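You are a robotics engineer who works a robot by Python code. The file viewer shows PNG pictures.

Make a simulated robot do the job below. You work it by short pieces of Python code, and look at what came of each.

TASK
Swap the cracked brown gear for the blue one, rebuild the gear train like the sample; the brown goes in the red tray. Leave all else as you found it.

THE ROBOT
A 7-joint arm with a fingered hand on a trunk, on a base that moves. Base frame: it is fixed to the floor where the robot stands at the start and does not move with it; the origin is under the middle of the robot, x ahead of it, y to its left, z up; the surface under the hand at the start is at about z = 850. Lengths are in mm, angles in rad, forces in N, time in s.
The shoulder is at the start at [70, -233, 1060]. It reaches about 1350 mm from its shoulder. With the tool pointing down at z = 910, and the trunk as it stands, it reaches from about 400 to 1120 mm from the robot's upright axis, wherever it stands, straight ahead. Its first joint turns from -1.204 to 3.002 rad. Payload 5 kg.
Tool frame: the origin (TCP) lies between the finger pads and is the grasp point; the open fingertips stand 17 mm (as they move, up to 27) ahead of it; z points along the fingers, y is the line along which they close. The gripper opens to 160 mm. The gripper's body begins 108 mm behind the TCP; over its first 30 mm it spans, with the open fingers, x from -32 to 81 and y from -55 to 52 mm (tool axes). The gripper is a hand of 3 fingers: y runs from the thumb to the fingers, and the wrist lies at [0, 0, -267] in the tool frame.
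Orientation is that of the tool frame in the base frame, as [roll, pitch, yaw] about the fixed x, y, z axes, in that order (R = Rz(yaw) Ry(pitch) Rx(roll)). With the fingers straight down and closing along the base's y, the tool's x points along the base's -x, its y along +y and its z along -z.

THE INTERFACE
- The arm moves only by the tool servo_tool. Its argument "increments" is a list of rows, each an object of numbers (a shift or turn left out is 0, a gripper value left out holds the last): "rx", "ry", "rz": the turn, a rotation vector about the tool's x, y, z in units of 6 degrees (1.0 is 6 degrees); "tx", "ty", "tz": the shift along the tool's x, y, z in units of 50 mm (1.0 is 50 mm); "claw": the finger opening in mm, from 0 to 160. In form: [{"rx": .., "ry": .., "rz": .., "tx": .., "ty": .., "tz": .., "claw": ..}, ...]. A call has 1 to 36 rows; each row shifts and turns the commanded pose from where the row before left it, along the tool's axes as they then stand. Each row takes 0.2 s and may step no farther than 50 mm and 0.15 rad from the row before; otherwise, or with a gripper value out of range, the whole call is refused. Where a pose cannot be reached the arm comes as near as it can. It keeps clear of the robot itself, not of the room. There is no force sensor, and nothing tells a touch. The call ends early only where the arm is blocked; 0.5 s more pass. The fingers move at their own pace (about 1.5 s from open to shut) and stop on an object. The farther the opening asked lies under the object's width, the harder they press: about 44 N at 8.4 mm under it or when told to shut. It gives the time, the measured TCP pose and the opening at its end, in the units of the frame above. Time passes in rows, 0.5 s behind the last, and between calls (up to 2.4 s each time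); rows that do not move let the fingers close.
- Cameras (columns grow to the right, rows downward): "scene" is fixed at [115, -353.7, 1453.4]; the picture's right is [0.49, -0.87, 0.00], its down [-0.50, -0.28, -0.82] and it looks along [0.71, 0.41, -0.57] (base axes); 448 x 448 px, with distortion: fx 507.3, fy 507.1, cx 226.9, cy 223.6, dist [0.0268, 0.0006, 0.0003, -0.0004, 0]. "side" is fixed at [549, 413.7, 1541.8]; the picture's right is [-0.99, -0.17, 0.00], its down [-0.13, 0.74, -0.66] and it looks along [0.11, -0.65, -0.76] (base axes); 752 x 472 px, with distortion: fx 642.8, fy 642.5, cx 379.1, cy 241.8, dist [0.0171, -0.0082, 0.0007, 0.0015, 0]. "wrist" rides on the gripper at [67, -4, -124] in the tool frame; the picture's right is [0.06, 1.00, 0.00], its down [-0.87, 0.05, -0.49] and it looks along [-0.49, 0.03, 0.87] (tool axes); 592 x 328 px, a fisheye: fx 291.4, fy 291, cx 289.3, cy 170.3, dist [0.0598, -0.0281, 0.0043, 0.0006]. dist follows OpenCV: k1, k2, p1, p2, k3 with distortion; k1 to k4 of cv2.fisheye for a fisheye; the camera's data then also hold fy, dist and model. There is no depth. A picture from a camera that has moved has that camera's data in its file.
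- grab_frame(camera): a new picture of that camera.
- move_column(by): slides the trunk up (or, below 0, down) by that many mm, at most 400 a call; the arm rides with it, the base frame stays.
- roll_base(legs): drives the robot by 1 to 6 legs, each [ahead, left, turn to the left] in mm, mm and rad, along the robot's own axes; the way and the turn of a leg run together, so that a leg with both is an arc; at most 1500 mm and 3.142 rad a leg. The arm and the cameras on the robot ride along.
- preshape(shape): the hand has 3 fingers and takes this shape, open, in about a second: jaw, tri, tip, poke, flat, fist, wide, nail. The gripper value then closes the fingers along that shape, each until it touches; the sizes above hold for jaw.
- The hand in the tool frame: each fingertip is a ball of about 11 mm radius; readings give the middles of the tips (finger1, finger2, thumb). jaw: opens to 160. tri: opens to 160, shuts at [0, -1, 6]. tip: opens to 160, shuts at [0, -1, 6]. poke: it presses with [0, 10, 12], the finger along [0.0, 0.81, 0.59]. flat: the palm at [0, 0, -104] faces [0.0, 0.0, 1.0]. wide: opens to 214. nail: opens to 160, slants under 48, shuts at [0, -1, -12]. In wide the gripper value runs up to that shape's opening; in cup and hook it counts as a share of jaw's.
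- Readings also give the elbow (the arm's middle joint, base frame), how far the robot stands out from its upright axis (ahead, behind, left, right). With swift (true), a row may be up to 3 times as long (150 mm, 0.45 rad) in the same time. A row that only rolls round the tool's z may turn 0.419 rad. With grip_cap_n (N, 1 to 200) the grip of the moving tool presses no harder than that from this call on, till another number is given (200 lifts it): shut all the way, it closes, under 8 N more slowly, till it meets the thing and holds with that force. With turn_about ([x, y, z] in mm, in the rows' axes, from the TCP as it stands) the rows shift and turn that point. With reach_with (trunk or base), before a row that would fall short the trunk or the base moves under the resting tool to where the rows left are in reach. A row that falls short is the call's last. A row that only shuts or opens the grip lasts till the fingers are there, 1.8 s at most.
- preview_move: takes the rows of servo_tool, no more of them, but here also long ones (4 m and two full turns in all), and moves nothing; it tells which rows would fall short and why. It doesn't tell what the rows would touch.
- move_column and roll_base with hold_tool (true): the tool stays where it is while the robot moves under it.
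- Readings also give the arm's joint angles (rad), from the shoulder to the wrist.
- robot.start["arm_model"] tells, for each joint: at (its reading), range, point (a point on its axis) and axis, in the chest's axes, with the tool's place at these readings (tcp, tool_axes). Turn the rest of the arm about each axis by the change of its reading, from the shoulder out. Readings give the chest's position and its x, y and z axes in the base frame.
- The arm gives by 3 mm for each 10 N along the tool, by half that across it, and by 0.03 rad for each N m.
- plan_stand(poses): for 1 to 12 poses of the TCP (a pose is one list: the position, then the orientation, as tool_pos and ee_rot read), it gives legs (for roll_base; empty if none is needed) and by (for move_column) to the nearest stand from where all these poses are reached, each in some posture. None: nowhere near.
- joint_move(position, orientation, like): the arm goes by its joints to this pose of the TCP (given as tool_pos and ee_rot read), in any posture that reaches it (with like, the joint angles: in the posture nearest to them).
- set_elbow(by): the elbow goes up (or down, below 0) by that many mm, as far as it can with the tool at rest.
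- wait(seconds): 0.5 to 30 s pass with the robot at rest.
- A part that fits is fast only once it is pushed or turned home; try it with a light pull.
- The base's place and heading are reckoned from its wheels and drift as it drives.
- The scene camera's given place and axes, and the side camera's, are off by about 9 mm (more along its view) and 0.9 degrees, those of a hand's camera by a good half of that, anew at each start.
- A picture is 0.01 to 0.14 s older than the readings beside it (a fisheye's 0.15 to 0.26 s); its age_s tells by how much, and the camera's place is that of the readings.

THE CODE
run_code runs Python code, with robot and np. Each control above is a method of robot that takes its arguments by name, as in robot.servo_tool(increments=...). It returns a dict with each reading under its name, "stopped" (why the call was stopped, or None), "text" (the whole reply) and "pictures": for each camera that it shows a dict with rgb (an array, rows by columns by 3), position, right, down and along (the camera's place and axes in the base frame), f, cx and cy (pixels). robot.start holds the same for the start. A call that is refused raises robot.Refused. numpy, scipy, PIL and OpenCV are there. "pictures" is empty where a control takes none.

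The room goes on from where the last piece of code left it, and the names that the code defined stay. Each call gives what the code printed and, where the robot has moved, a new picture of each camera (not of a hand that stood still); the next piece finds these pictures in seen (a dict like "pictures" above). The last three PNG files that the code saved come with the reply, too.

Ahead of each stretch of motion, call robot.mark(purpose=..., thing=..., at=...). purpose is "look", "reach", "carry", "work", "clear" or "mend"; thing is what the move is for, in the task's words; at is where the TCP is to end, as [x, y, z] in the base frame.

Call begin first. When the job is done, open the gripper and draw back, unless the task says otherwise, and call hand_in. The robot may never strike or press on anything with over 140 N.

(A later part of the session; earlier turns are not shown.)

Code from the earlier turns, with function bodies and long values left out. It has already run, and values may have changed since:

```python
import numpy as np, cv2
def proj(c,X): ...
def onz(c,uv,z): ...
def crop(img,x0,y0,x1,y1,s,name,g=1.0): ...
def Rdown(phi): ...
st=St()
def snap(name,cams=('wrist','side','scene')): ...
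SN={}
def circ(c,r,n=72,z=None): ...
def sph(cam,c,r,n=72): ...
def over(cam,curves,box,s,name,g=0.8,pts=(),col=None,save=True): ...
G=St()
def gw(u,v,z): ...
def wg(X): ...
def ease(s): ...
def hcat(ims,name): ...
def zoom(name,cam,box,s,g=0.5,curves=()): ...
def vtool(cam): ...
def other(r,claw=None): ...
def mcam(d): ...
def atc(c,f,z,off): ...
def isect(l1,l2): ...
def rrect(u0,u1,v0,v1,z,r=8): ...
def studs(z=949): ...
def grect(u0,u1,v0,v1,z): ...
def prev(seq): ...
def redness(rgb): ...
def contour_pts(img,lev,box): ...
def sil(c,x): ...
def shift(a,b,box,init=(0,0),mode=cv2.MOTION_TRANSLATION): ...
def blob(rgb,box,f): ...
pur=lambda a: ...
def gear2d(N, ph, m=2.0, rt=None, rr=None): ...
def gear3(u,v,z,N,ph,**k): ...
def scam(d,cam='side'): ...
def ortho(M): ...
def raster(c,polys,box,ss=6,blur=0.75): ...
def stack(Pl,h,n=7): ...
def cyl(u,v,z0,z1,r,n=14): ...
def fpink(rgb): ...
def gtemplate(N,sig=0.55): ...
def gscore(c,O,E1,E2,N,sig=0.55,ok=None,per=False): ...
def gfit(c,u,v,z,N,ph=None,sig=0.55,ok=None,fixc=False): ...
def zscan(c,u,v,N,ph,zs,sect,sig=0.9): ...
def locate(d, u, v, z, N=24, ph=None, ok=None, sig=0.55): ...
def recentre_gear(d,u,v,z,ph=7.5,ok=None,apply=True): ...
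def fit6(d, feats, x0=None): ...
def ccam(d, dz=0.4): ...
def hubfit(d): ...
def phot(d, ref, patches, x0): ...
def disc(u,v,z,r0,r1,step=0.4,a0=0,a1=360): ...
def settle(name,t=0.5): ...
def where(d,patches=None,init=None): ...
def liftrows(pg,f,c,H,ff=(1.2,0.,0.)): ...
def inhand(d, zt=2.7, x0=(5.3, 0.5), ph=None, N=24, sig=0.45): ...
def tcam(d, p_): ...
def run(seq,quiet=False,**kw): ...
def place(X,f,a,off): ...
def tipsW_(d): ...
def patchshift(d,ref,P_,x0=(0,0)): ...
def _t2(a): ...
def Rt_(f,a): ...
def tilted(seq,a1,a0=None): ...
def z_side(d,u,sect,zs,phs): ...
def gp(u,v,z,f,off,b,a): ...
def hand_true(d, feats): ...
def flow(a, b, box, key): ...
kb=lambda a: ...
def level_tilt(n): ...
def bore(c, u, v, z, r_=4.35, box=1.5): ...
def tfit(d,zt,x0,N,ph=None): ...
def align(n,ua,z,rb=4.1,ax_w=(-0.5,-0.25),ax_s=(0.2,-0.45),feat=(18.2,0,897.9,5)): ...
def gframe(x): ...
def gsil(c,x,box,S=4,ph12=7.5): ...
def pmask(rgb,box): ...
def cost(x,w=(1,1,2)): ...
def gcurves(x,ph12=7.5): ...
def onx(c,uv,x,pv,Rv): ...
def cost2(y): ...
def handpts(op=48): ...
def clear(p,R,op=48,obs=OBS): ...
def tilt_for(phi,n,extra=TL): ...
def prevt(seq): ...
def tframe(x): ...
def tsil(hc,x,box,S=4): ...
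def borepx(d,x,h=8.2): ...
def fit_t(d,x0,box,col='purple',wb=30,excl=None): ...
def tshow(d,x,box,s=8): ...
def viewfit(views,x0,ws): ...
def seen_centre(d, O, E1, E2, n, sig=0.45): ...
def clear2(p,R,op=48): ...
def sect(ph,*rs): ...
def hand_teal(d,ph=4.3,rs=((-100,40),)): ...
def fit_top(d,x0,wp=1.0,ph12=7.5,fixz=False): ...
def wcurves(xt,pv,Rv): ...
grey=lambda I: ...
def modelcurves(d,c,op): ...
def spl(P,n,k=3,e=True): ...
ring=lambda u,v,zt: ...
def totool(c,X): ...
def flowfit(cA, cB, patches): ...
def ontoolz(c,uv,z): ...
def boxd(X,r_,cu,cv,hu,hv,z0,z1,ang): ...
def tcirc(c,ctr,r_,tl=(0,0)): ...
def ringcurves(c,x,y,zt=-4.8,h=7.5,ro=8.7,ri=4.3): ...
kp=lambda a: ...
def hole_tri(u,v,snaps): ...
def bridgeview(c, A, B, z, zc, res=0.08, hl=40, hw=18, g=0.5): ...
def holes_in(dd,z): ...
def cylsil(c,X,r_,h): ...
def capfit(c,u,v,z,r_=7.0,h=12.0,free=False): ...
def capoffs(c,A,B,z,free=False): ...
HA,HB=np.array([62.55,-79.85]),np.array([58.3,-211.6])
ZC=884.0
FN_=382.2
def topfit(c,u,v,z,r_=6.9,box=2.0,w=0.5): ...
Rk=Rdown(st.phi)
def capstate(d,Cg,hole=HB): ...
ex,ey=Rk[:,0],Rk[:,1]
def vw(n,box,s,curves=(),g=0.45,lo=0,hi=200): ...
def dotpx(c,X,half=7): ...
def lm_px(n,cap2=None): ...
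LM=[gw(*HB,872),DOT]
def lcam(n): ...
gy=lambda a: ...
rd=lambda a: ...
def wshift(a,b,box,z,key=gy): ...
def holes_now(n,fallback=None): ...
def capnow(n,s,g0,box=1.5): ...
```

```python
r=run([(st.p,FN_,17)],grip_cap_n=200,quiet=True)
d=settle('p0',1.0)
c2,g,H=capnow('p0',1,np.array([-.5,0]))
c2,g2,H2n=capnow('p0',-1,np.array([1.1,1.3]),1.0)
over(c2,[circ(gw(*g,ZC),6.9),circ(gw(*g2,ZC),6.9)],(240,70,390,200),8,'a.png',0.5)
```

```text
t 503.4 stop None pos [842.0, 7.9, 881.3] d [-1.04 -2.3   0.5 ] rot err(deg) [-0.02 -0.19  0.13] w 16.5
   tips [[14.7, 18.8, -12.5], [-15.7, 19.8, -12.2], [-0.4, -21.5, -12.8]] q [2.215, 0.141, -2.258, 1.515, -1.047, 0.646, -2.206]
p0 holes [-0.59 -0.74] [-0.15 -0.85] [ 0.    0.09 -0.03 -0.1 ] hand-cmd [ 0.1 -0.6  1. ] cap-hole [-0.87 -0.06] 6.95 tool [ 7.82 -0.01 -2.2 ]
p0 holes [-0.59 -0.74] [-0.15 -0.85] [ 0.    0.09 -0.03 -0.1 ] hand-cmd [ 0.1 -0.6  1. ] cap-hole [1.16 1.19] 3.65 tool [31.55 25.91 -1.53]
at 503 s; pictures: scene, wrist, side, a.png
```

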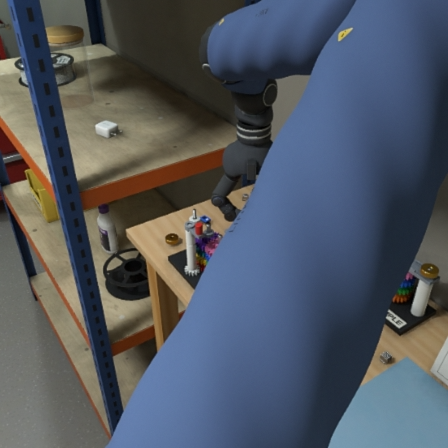

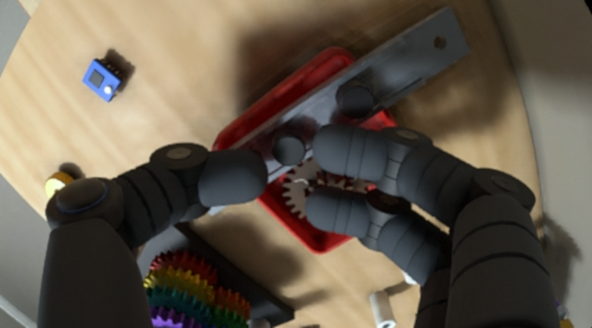

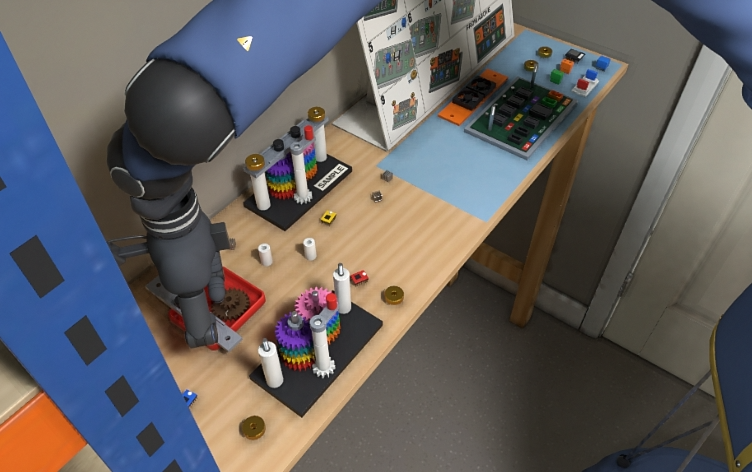

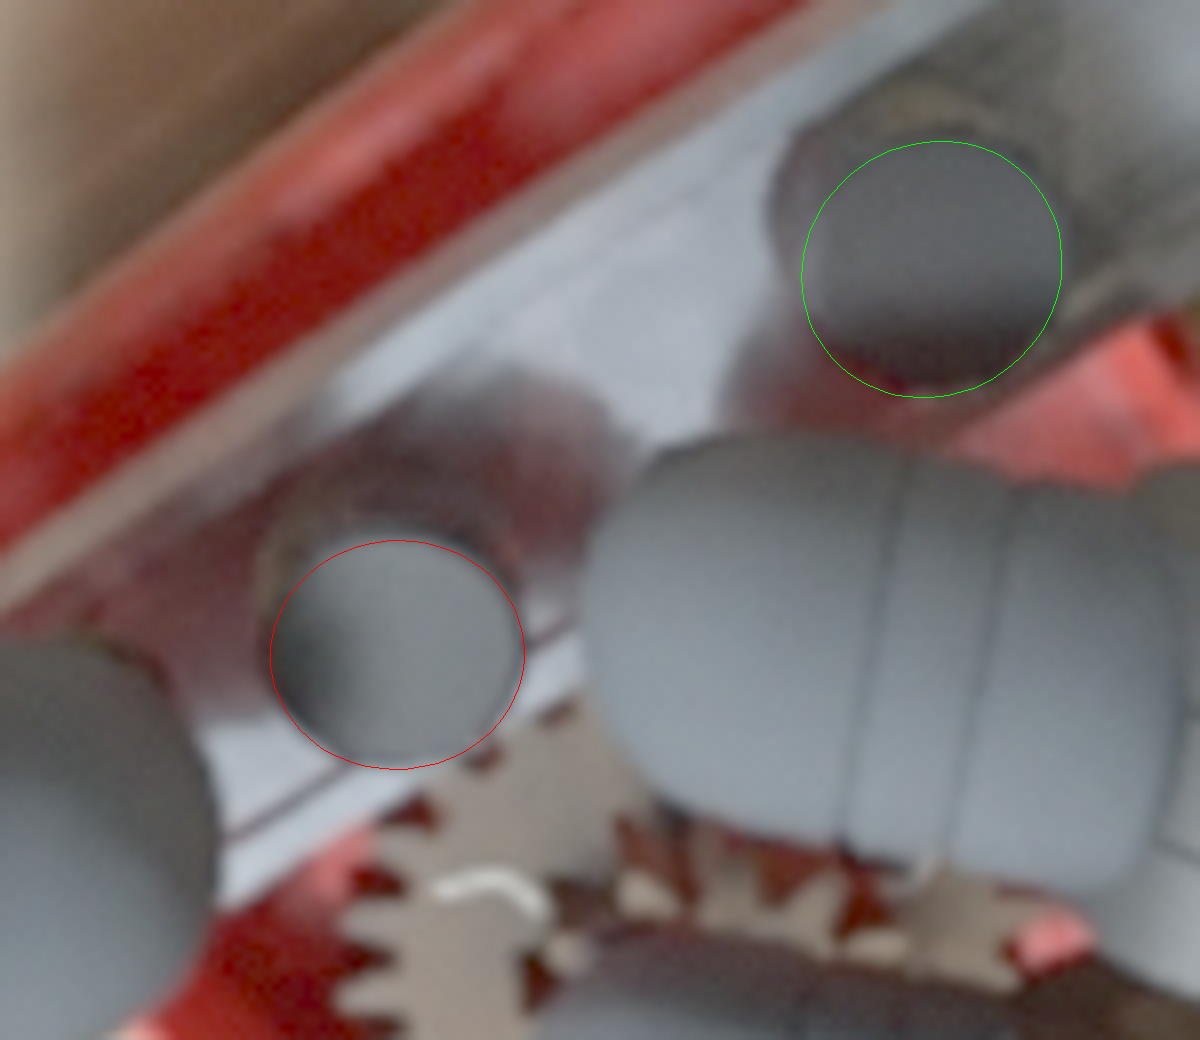

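```python
p0=st.p.copy(); dv=(31.55-8.1)*ex+(25.9+1.9)*ey
robot.mark(purpose='mend',thing='second black axle cap that slid off its hole in the bridge',at=[float(x) for x in p0+dv])
W=[(0,4),(0.03,8),(0.25,9.5),(0.6,9.5),(0.9,9),(1,7),(1,3.5),(1,0.8),(1,-0.5)]
r=run([(p0+k*dv+[0,0,z],FN_,None) for k,z in W],quiet=True)
d=settle('p1',0.8)
c2,g,H=capnow('p1',-1,np.array([1.1,1.3]),1.0)
over(c2,[circ(gw(*g,ZC),6.9),circ(gw(*H,ZC),1)],(180,40,420,240),6,'a.png',0.5)
print('to go in tool',((H-g)[0]*G.u+(H-g)[1]*G.v)@Rk)
```

```text
t 506.4 stop None pos [874.3, -7.6, 880.5] d [-0.94 -0.9   0.2 ] rot err(deg) [-0.02 -0.19  0.13] w 16.5
   tips [[14.7, 18.8, -12.5], [-15.7, 19.8, -12.2], [-0.1, -19.5, -12.9]] q [2.173, 0.145, -2.246, 1.422, -1.107, 0.648, -2.304]
p1 holes [-0.6  -0.78] [-0.6  -0.78] [ 0.05  0.61 -0.18 -0.76] hand-cmd [-0.2  0.4  0.6] cap-hole [0.71 0.8 ] 7.27 tool [ 7.8  -0.16 -3.06]
to go in tool [-0.02  1.07  0.  ]
at 506 s; pictures: scene, wrist, side, a.png
```

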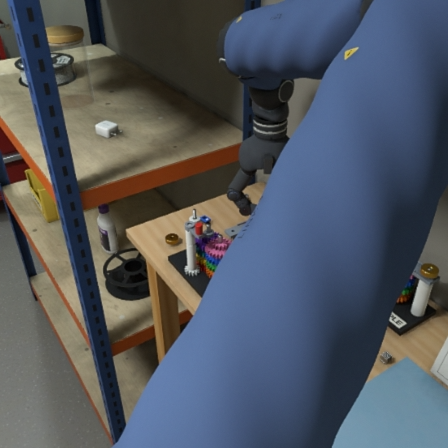

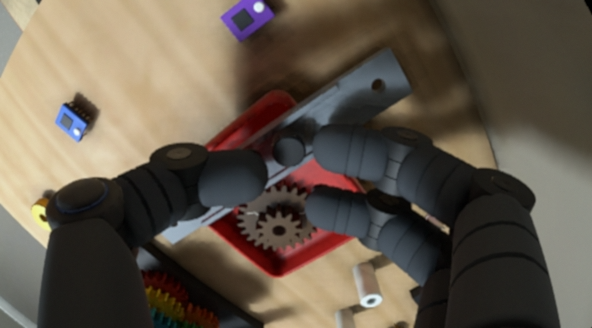

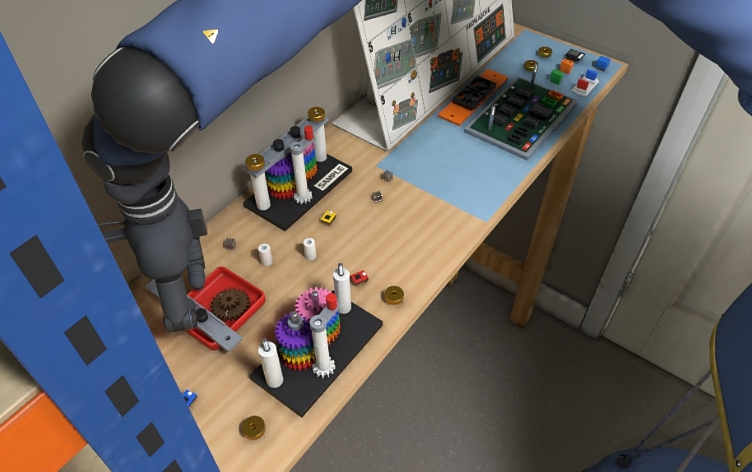

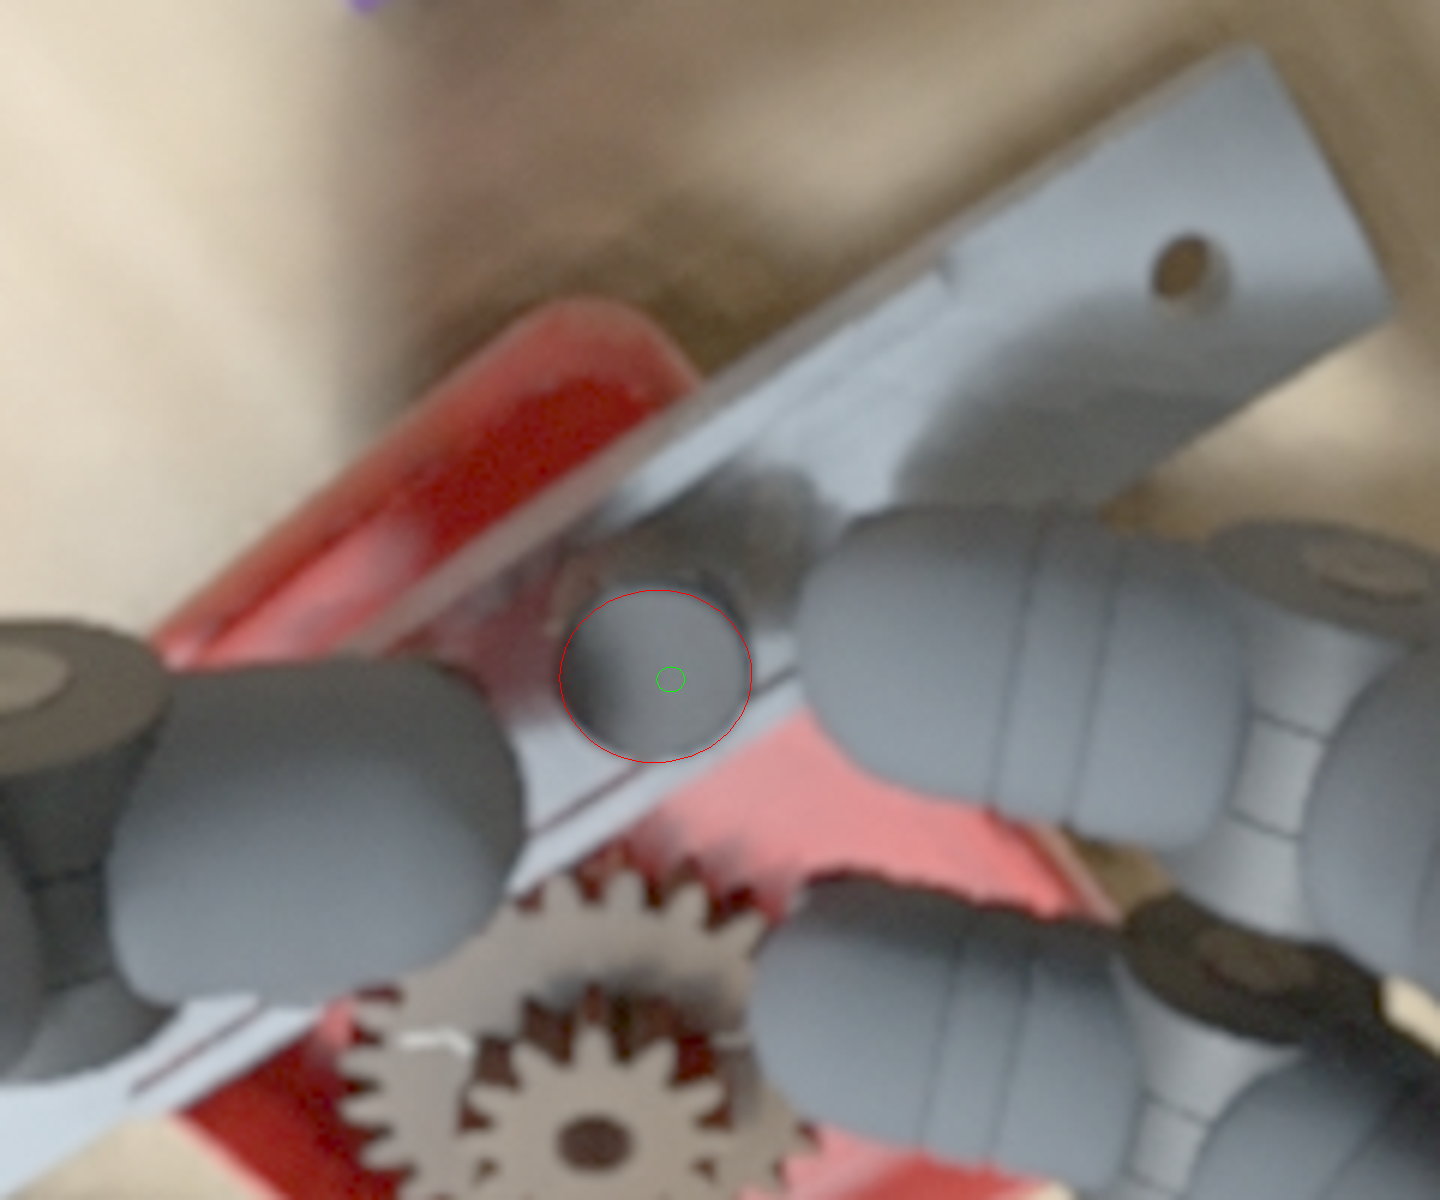

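```python
_hn=holes_now
def holes_now(n):
    s_=scam(SN[n]); a=bore(s_,*HA,872,3.0,1.5); b=bore(s_,*HB,872,3.0,1.5)
    dA=a[0]-[62.6,-79.7]; dB=b[0]-([58.22,-211.56] if b[1]>11 else [58.23,-211.92])
    if b[1]<7: dB=np.array([-0.15,-0.85+(dA[1]+0.76)])
    return HA+dA,HB+dB
capnow('p1',-1,np.array([1.1,1.3]),1.0)
r=run([(st.p,FN_,0)],grip_cap_n=5,quiet=True)
p0=st.p.copy()
r=run([(p0,FN_,None),(p0+0.7*ey+[0,0,0.2],FN_,None),(p0+1.4*ey+[0,0,0.2],FN_,None)],quiet=True)
d=settle('p2',0.8)
c2,g,H=capnow('p2',-1,np.array([0,0]),1.0)
over(c2,[circ(gw(*g,ZC),6.9),circ(gw(*H,ZC),1)],(180,40,420,240),6,'a.png',0.5)
print('to go in tool',((H-g)[0]*G.u+(H-g)[1]*G.v)@Rk)
a,b='p1','p2'
print('driver',wshift(a,b,(52,98,95,145),860),'brown',wshift(a,b,(262,215,300,245),864),'holeB',wshift(a,b,(366,73,392,98),872),'endB',wshift(a,b,(380,42,415,95),872))
```

```text
p1 holes [-0.6  -0.78] [-0.15 -0.87] [ 0.02  0.26 -0.08 -0.32] hand-cmd [-0.   0.6  0.5] cap-hole [0.65 0.68] 7.27 tool [ 7.87 -0.05 -3.2 ]
t 509.3 stop None pos [875.6, -7.7, 881.0] d [-0.14  0.3   0.5 ] rot err(deg) [ 0.   -0.25  0.02] w 2.9
   tips [[14.3, 13.7, -11.7], [-15.1, 8.4, -13.1], [-0.4, -14.7, -12.8]] q [2.173, 0.145, -2.246, 1.422, -1.107, 0.648, -2.304]
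p2 holes [-0.5  -0.81] [-0.15 -0.9 ] [ 0.03  0.37 -0.11 -0.46] hand-cmd [-0.2  1.3  0.7] cap-hole [ 0.73 -0.25] 5.85 tool [ 8.48 -0.1  -2.78]
to go in tool [-0.71  0.29  0.  ]
driver [-0.26 -0.29] brown [-0.55 -0.38] holeB [-0.54 -0.52] endB [-0.98 -0.62]
at 509 s; pictures: scene, wrist, side, a.png
```

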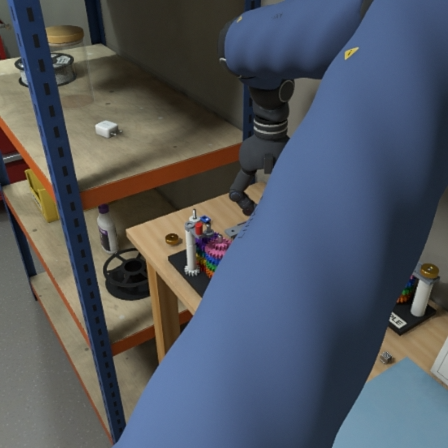

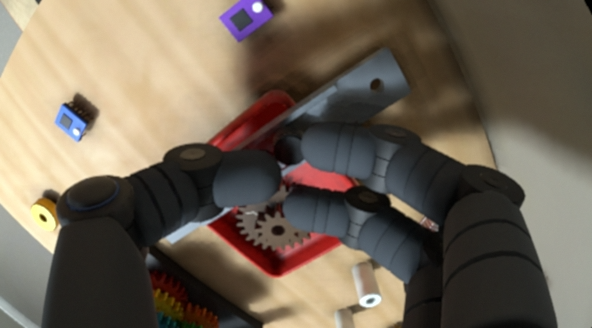

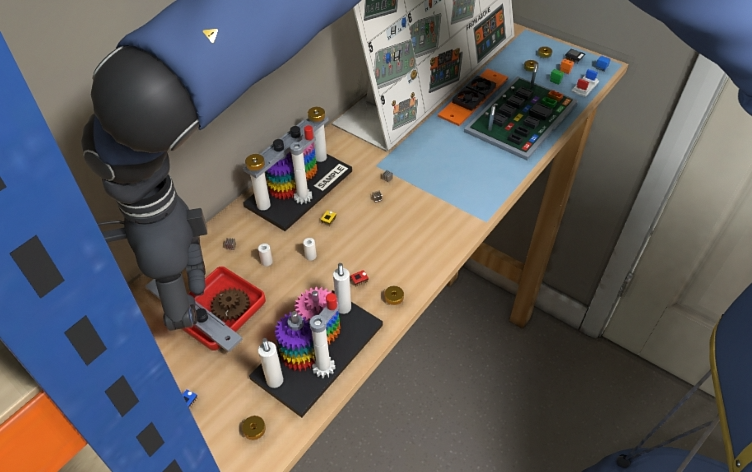

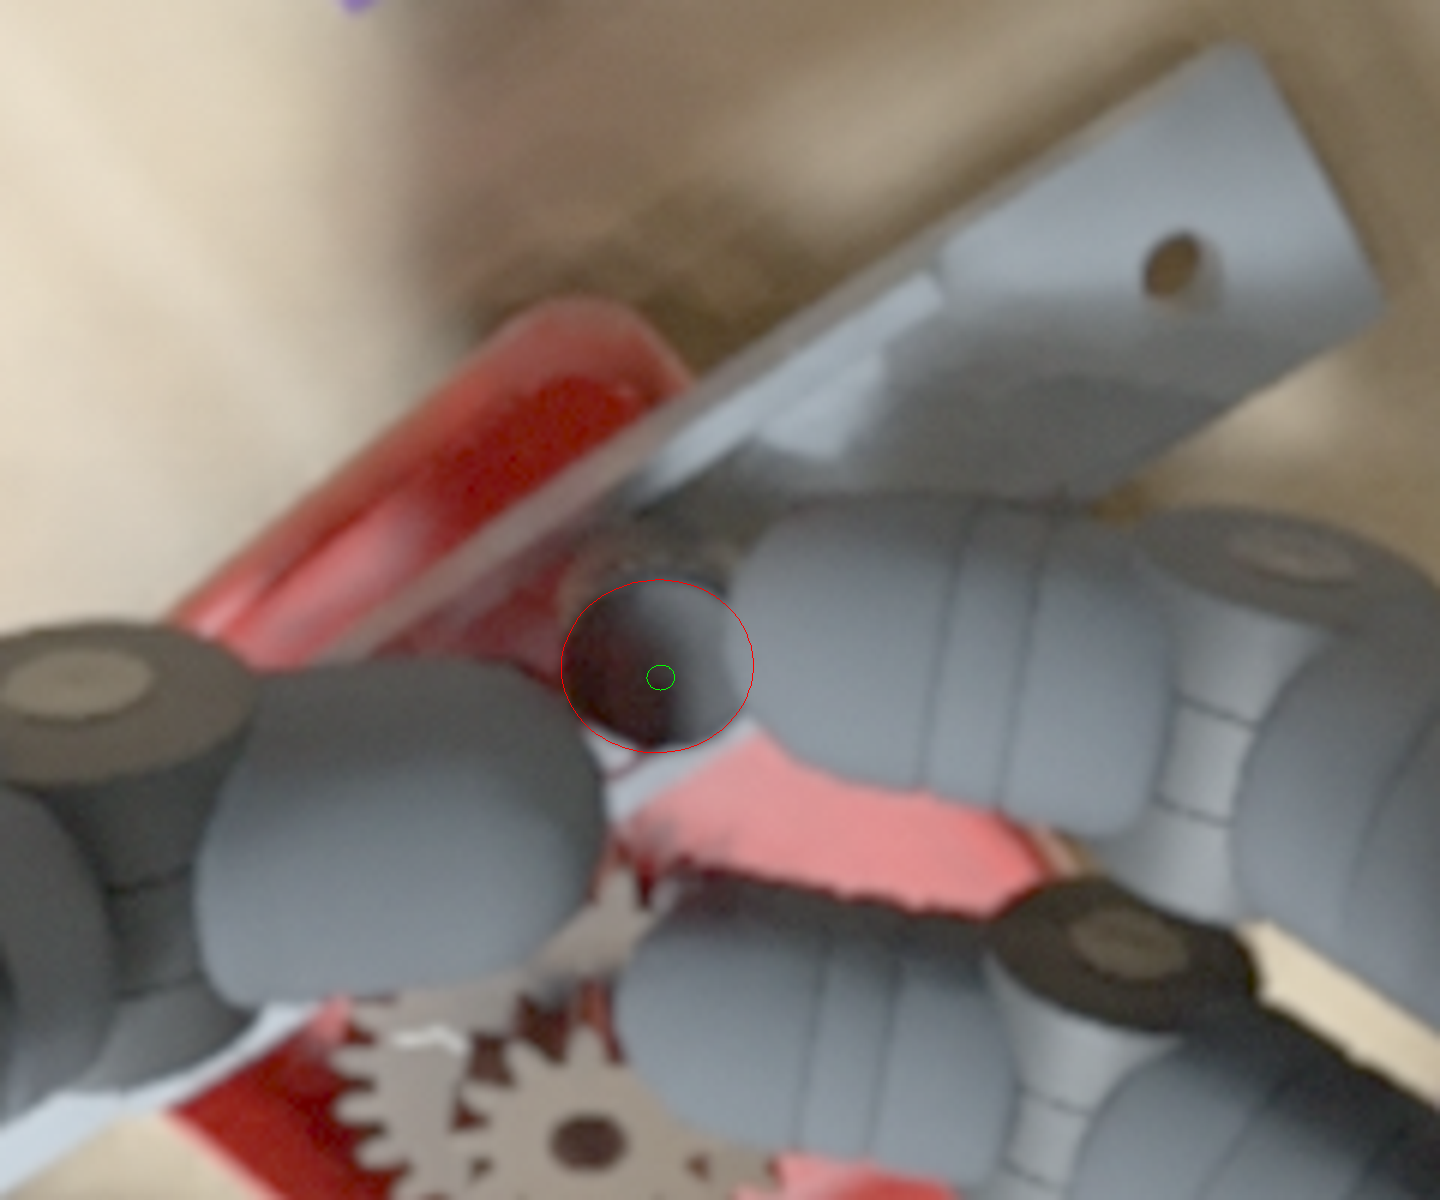

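```python
p0=st.p.copy(); dv=-0.95*G.u-0.1*G.v
r=run([(p0+0.5*dv,FN_,None),(p0+dv,FN_,None)],quiet=True)
d=settle('p3',0.6)
c2,g,H=capnow('p3',-1,np.array([0,0]),1.0)
if np.linalg.norm(g-H+[0.2,0.3])<0.8:
    r=run([(st.p,FN_,17)],grip_cap_n=200,quiet=True)
    d=settle('p4',0.8); c2,g,H=capnow('p4',-1,np.array([0,0]),1.0)
over(c2,[circ(gw(*g,ZC),6.9),circ(gw(*H,ZC),1)],(180,40,420,240),6,'a.png',0.5)
```

```text
t 510.4 stop None pos [875.4, -9.6, 880.7] d [-0.04 -0.7   0.2 ] rot err(deg) [-0.02 -0.19 -0.04] w 2.9
   tips [[14.3, 13.7, -11.7], [-15.1, 8.4, -13.1], [-0.4, -14.7, -12.8]] q [2.173, 0.147, -2.248, 1.422, -1.107, 0.646, -2.306]
p3 holes [-0.51 -0.8 ] [-0.15 -0.89] [ 0.03  0.35 -0.11 -0.45] hand-cmd [0.3 0.8 0.4] cap-hole [-0.33 -1.09] 5.83 tool [ 8.59 -0.07 -3.09]
t 512.6 stop None pos [875.4, -9.6, 880.6] d [-0.04 -0.7   0.1 ] rot err(deg) [-0.04 -0.14  0.13] w 17.1
   tips [[15.8, 18.7, -11.6], [-14.9, 18.9, -11.4], [-0.5, -20.6, -12.9]] q [2.173, 0.147, -2.248, 1.422, -1.107, 0.646, -2.306]
p4 holes [-0.48 -0.77] [-0.15 -0.86] [ 0.03  0.35 -0.11 -0.44] hand-cmd [0.3 0.8 0.3] cap-hole [-0.57 -1.  ] 7.19 tool [ 8.33  0.02 -3.21]
at 513 s; pictures: scene, wrist, side, a.png
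```

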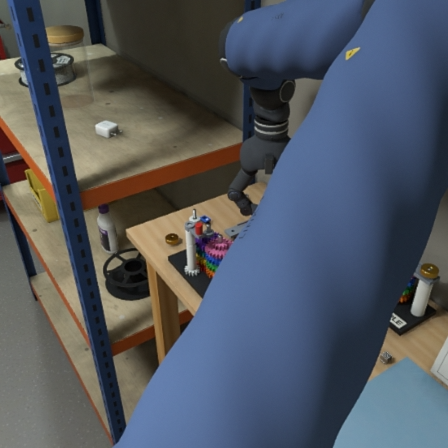

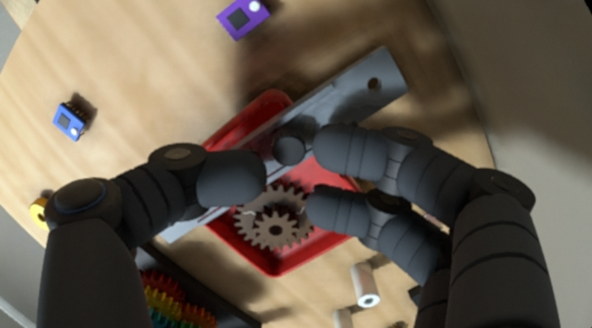

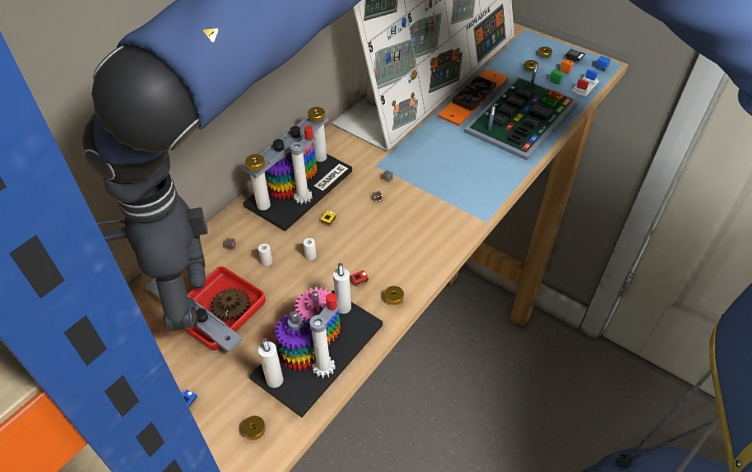

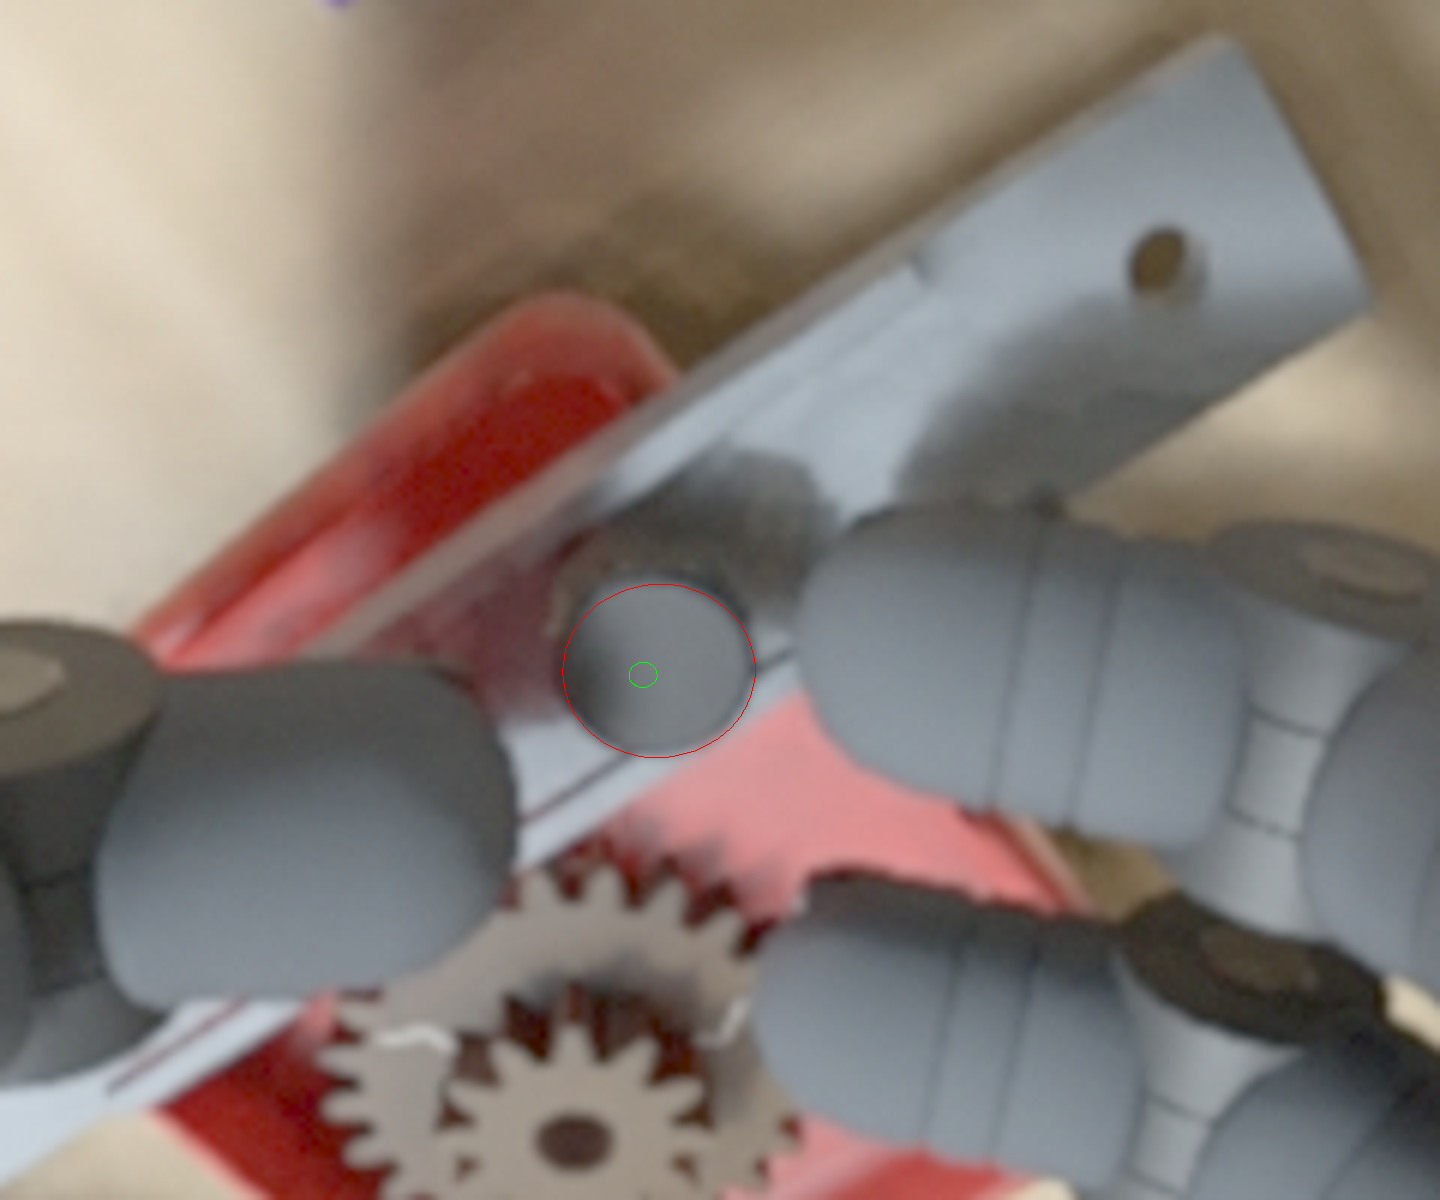

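```python
robot.mark(purpose='reach',thing='bridge of the gearbox',at=[float(x) for x in gw(60,-146.5,873.5)])
p0=st.p.copy(); p1=gw(56,-128,935)
seq=[(p0+[0,0,4],FN_,None),(p0+[0,0,12],FN_,None)]+[(q,FN_,None) for q in spl([p0+[0,0,12],p0+[0,0,35],p1-[0,0,8],p1],3,e=False)]
r=run(tilted(seq,0.),quiet=True)
r=other(robot.preshape(shape='wide'),214)
d=snap('p5')
c=mcam(d); A,B=holes_now('p5')
print(capoffs(c,A,B,872)); print('side',capoffs(scam(d),A,B,872))
crop(d['wrist']['rgb'],150,10,450,260,5,'a.png',0.6)
```

```text
t 514.9 stop None pos [849.6, 8.9, 934.1] d [ 1.26 -0.6  -0.9 ] rot err(deg) [-0.09 -0.16  0.08] w 207.8
   tips [[14.8, 113.5, -8.7], [-15.0, 113.8, -9.0], [0.0, -116.5, -12.8]] q [2.236, 0.154, -2.203, 1.456, -1.143, 0.698, -2.285]
(array([ 62.87, -79.47]), array([  59.07, -210.4 ]), 131.0, [(array([-0.72,  0.43]), array([], dtype=float64), 8.9), (array([-0.04, -0.87]), array([], dtype=float64), 8.3)])
side (array([ 62.12, -80.48]), array([  58.09, -212.25]), 131.8, [(array([-1.42,  1.67]), array([], dtype=float64), 8.9), (array([-7.46,  7.49]), array([], dtype=float64), 3.3)])
at 515 s; pictures: scene, wrist, side, a.png
```

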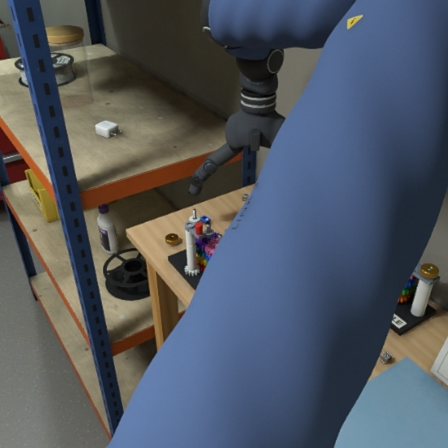

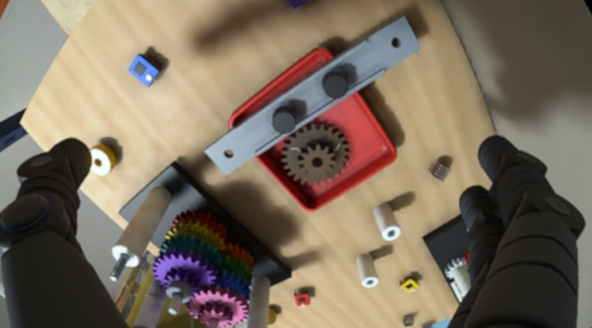

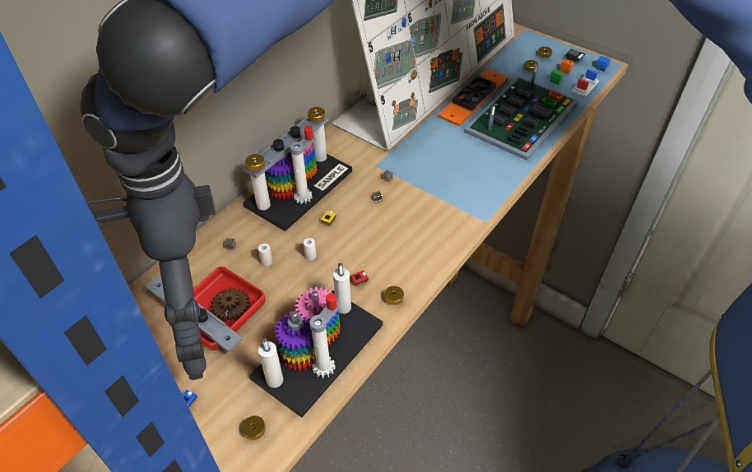

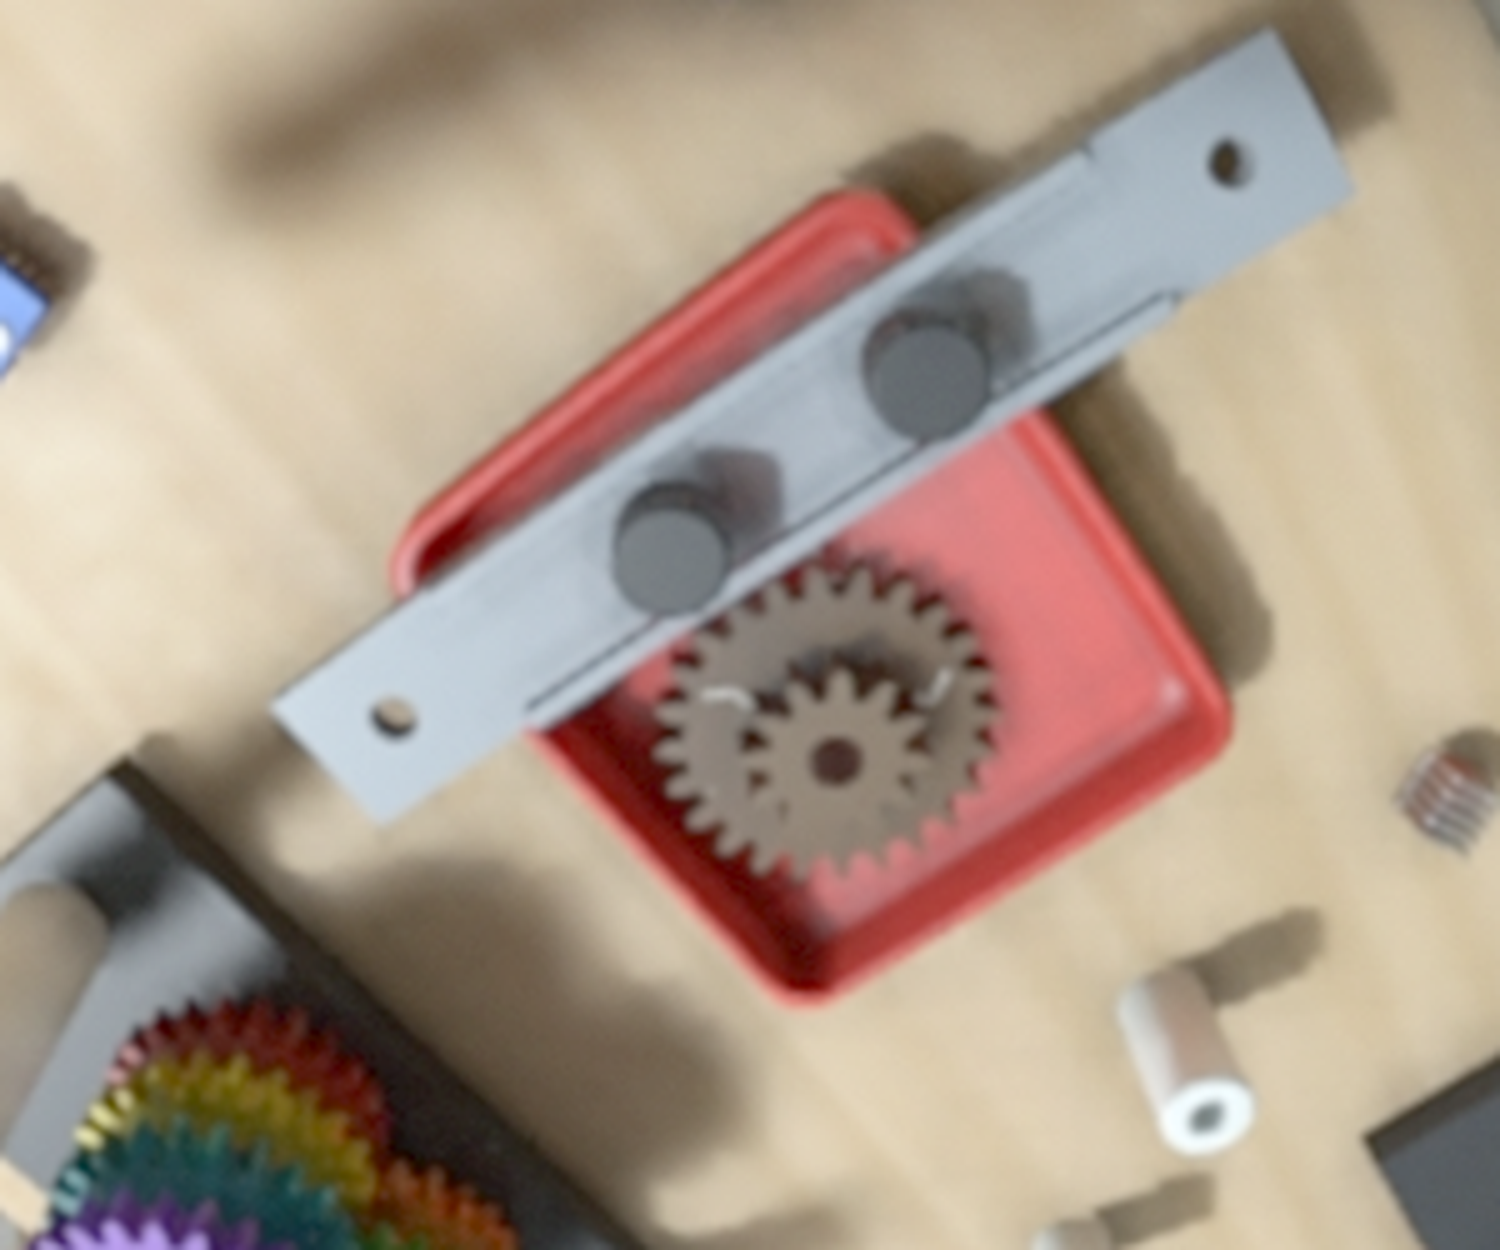

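```python
FP2=421.5
pH=atc(gw(60.1,-146.4,0),FP2,898,(0,-0.3))-np.array([0,0.4,0])
p0=st.p.copy(); f0=st.phi; n=7; seq=[]
for i,s in enumerate(np.arange(1,n+1)/n):
    k=ease(s); p=p0+(pH-p0)*ease((s-0.15)/0.85); seq.append((p,f0+(FP2-f0)*k,[195,178,170,170,170,170,170][i]))
r=run(seq)
d=settle('p6')
c=mcam(d); A,B,L,o=capoffs(c,(62.1,-80.5),(58.1,-212.3),872); print(A,B,L,o)
print(totool(c,gw(*A,872)),totool(c,gw(*B,872)),vtool(c)[0]-st.p)
p,R=vtool(c); T=p+np.array(d['r']['fingertips'])@R.T
over(c,[sph(c,t,10.5) for t in T],(80,30,520,260),4,'a.png',0.6)
```

```text
t 516.8 stop None pos [865.8, 3.3, 899.4] d [-1.14 -1.    1.4 ] rot err(deg) [-0.12  0.02 -0.04] w 163.9
   tips [[15.3, 94.1, 3.4], [-14.7, 94.0, 3.6], [0.1, -96.6, 2.7]] q [2.246, 0.108, -2.339, 1.449, -0.976, 0.738, -2.913]
t 517.3 stop None pos [865.8, 3.4, 899.5] d [-1.14 -0.9   1.5 ] rot err(deg) [-0.07 -0.13 -0.1 ] w 166.3
   tips [[15.3, 94.0, 3.9], [-15.3, 95.6, 4.3], [0.4, -97.4, 2.0]] q [2.246, 0.108, -2.339, 1.449, -0.976, 0.737, -2.911]
[ 61.62 -79.96] [  59.06 -212.7 ] 132.8 [(array([-0.1 ,  0.55]), array([], dtype=float64), 5.7), (array([ 0.64, -1.  ]), array([], dtype=float64), 6.3)]
[[ -0.94 -66.8   26.91]] [[ 0.19 65.96 27.2 ]] [0.25 0.95 1.06]
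at 517 s; pictures: scene, wrist, side, a.png
```

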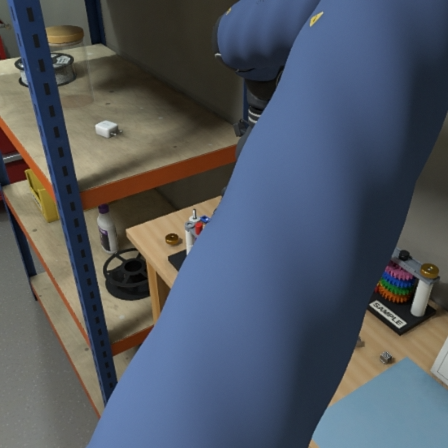

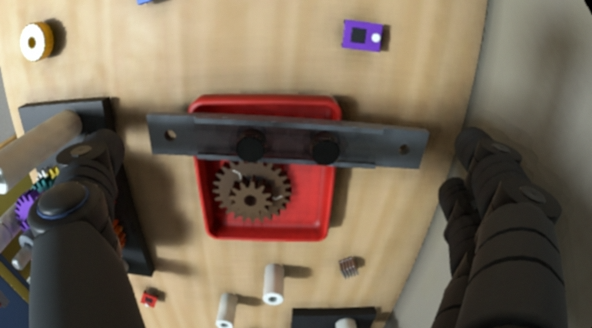

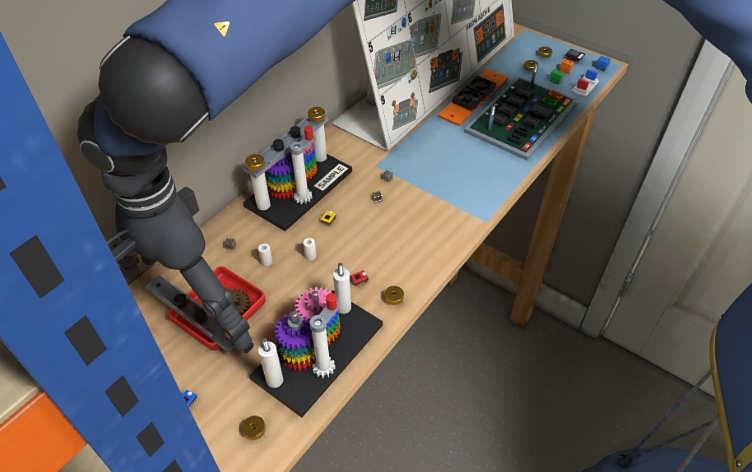

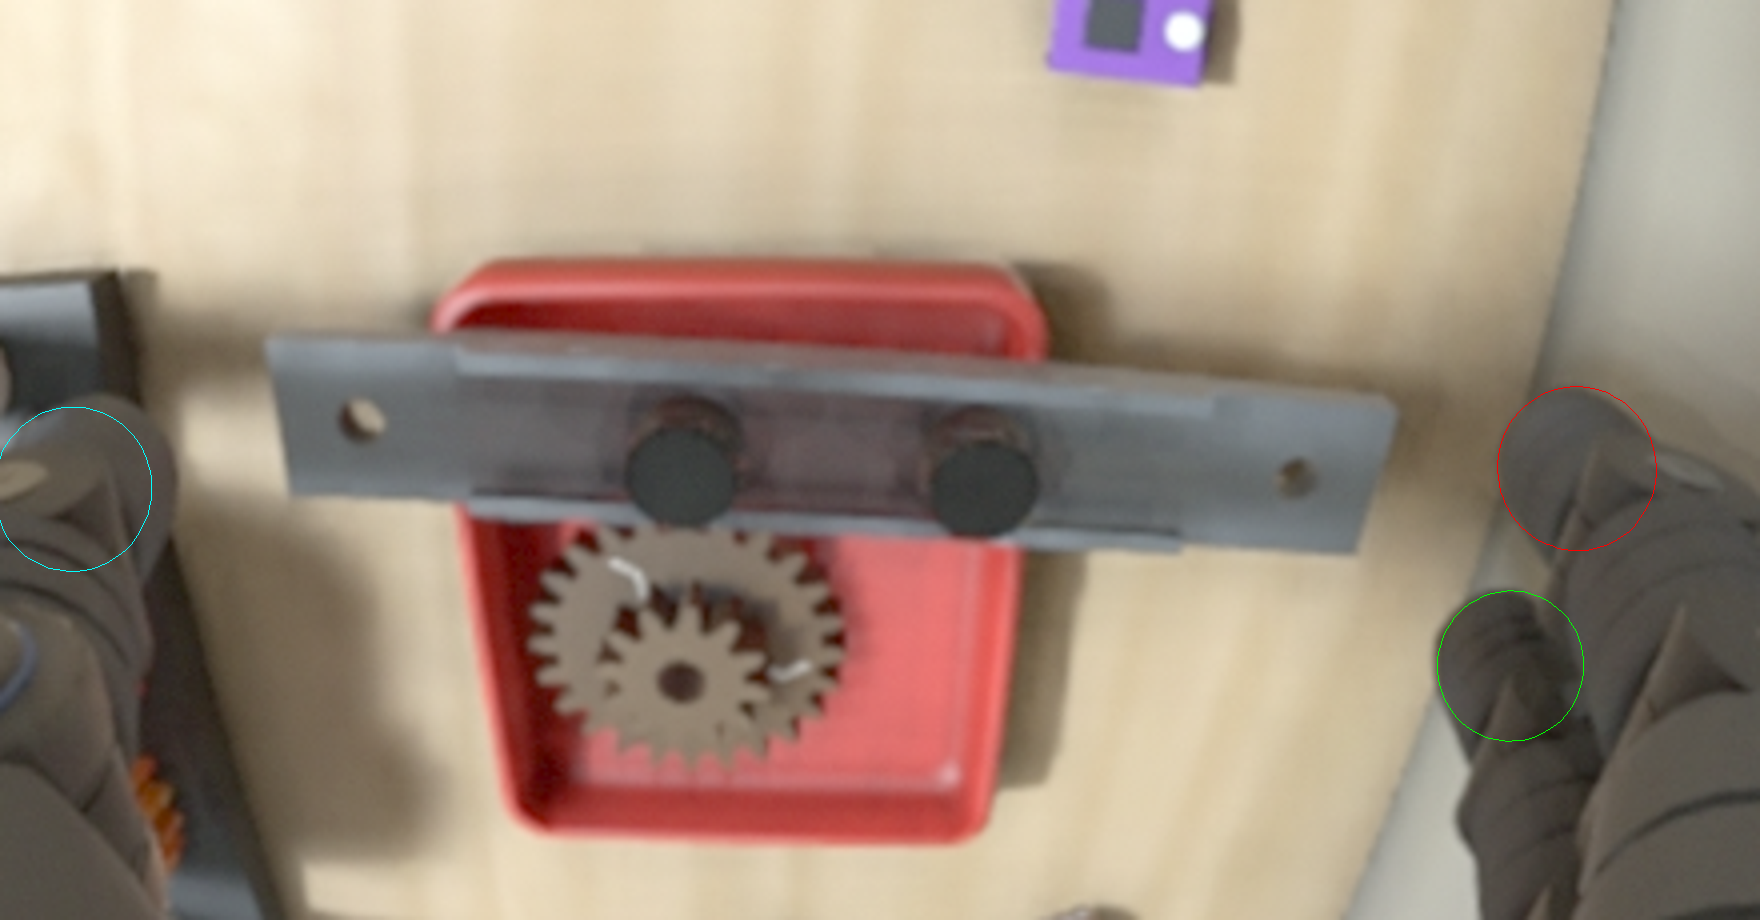

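```python
Rk=Rdown(st.phi); p0=st.p.copy(); dv=Rk@np.array([0.1,-0.8,0])
r=run([(p0+dv*k+[0,0,-z],FP2,None) for k,z in ((0.5,6),(1,14),(1,20),(1,23.9))],quiet=True)
d=settle('p7')
def holes_tool(d,z0=2.0,g=((0,-65.8),(0,65.8))):
    c=mcam(d); p,R=vtool(c); out=[]
    for t in g:
        X=p+R@np.array([t[0],t[1],z0]); w=wg(X); b,_=bore(c,w[0],w[1],X[2],3.0,2.5); out.append(proj(c,gw(*b,X[2]))[0])
    f=lambda z:np.linalg.norm(ontoolz(c,out[0],z)-ontoolz(c,out[1],z))
    z=z0+(131.64-f(z0))/(f(z0+1)-f(z0)); return np.round(ontoolz(c,out[0],z),2),np.round(ontoolz(c,out[1],z),2),out
a,b,q=holes_tool(d); print(a,b)
c=mcam(d); p,R=vtool(c); T=p+np.array(d['r']['fingertips'])@R.T
over(c,[sph(c,t,10.5) for t in T],(80,30,520,260),4,'a.png',0.6,pts=[p+R@a,p+R@b])
```

```text
t 519.1 stop None pos [864.6, 4.5, 874.4] d [-1.64 -0.3   0.3 ] rot err(deg) [-0.07 -0.13 -0.1 ] w 166.3
   tips [[15.3, 94.0, 3.9], [-15.3, 95.6, 4.3], [0.4, -97.4, 2.0]] q [2.22, 0.113, -2.337, 1.464, -0.96, 0.703, -2.896]
[  0.25 -64.98   2.1 ] [ 0.88 66.66  2.1 ]
at 519 s; pictures: scene, wrist, side, a.png
```

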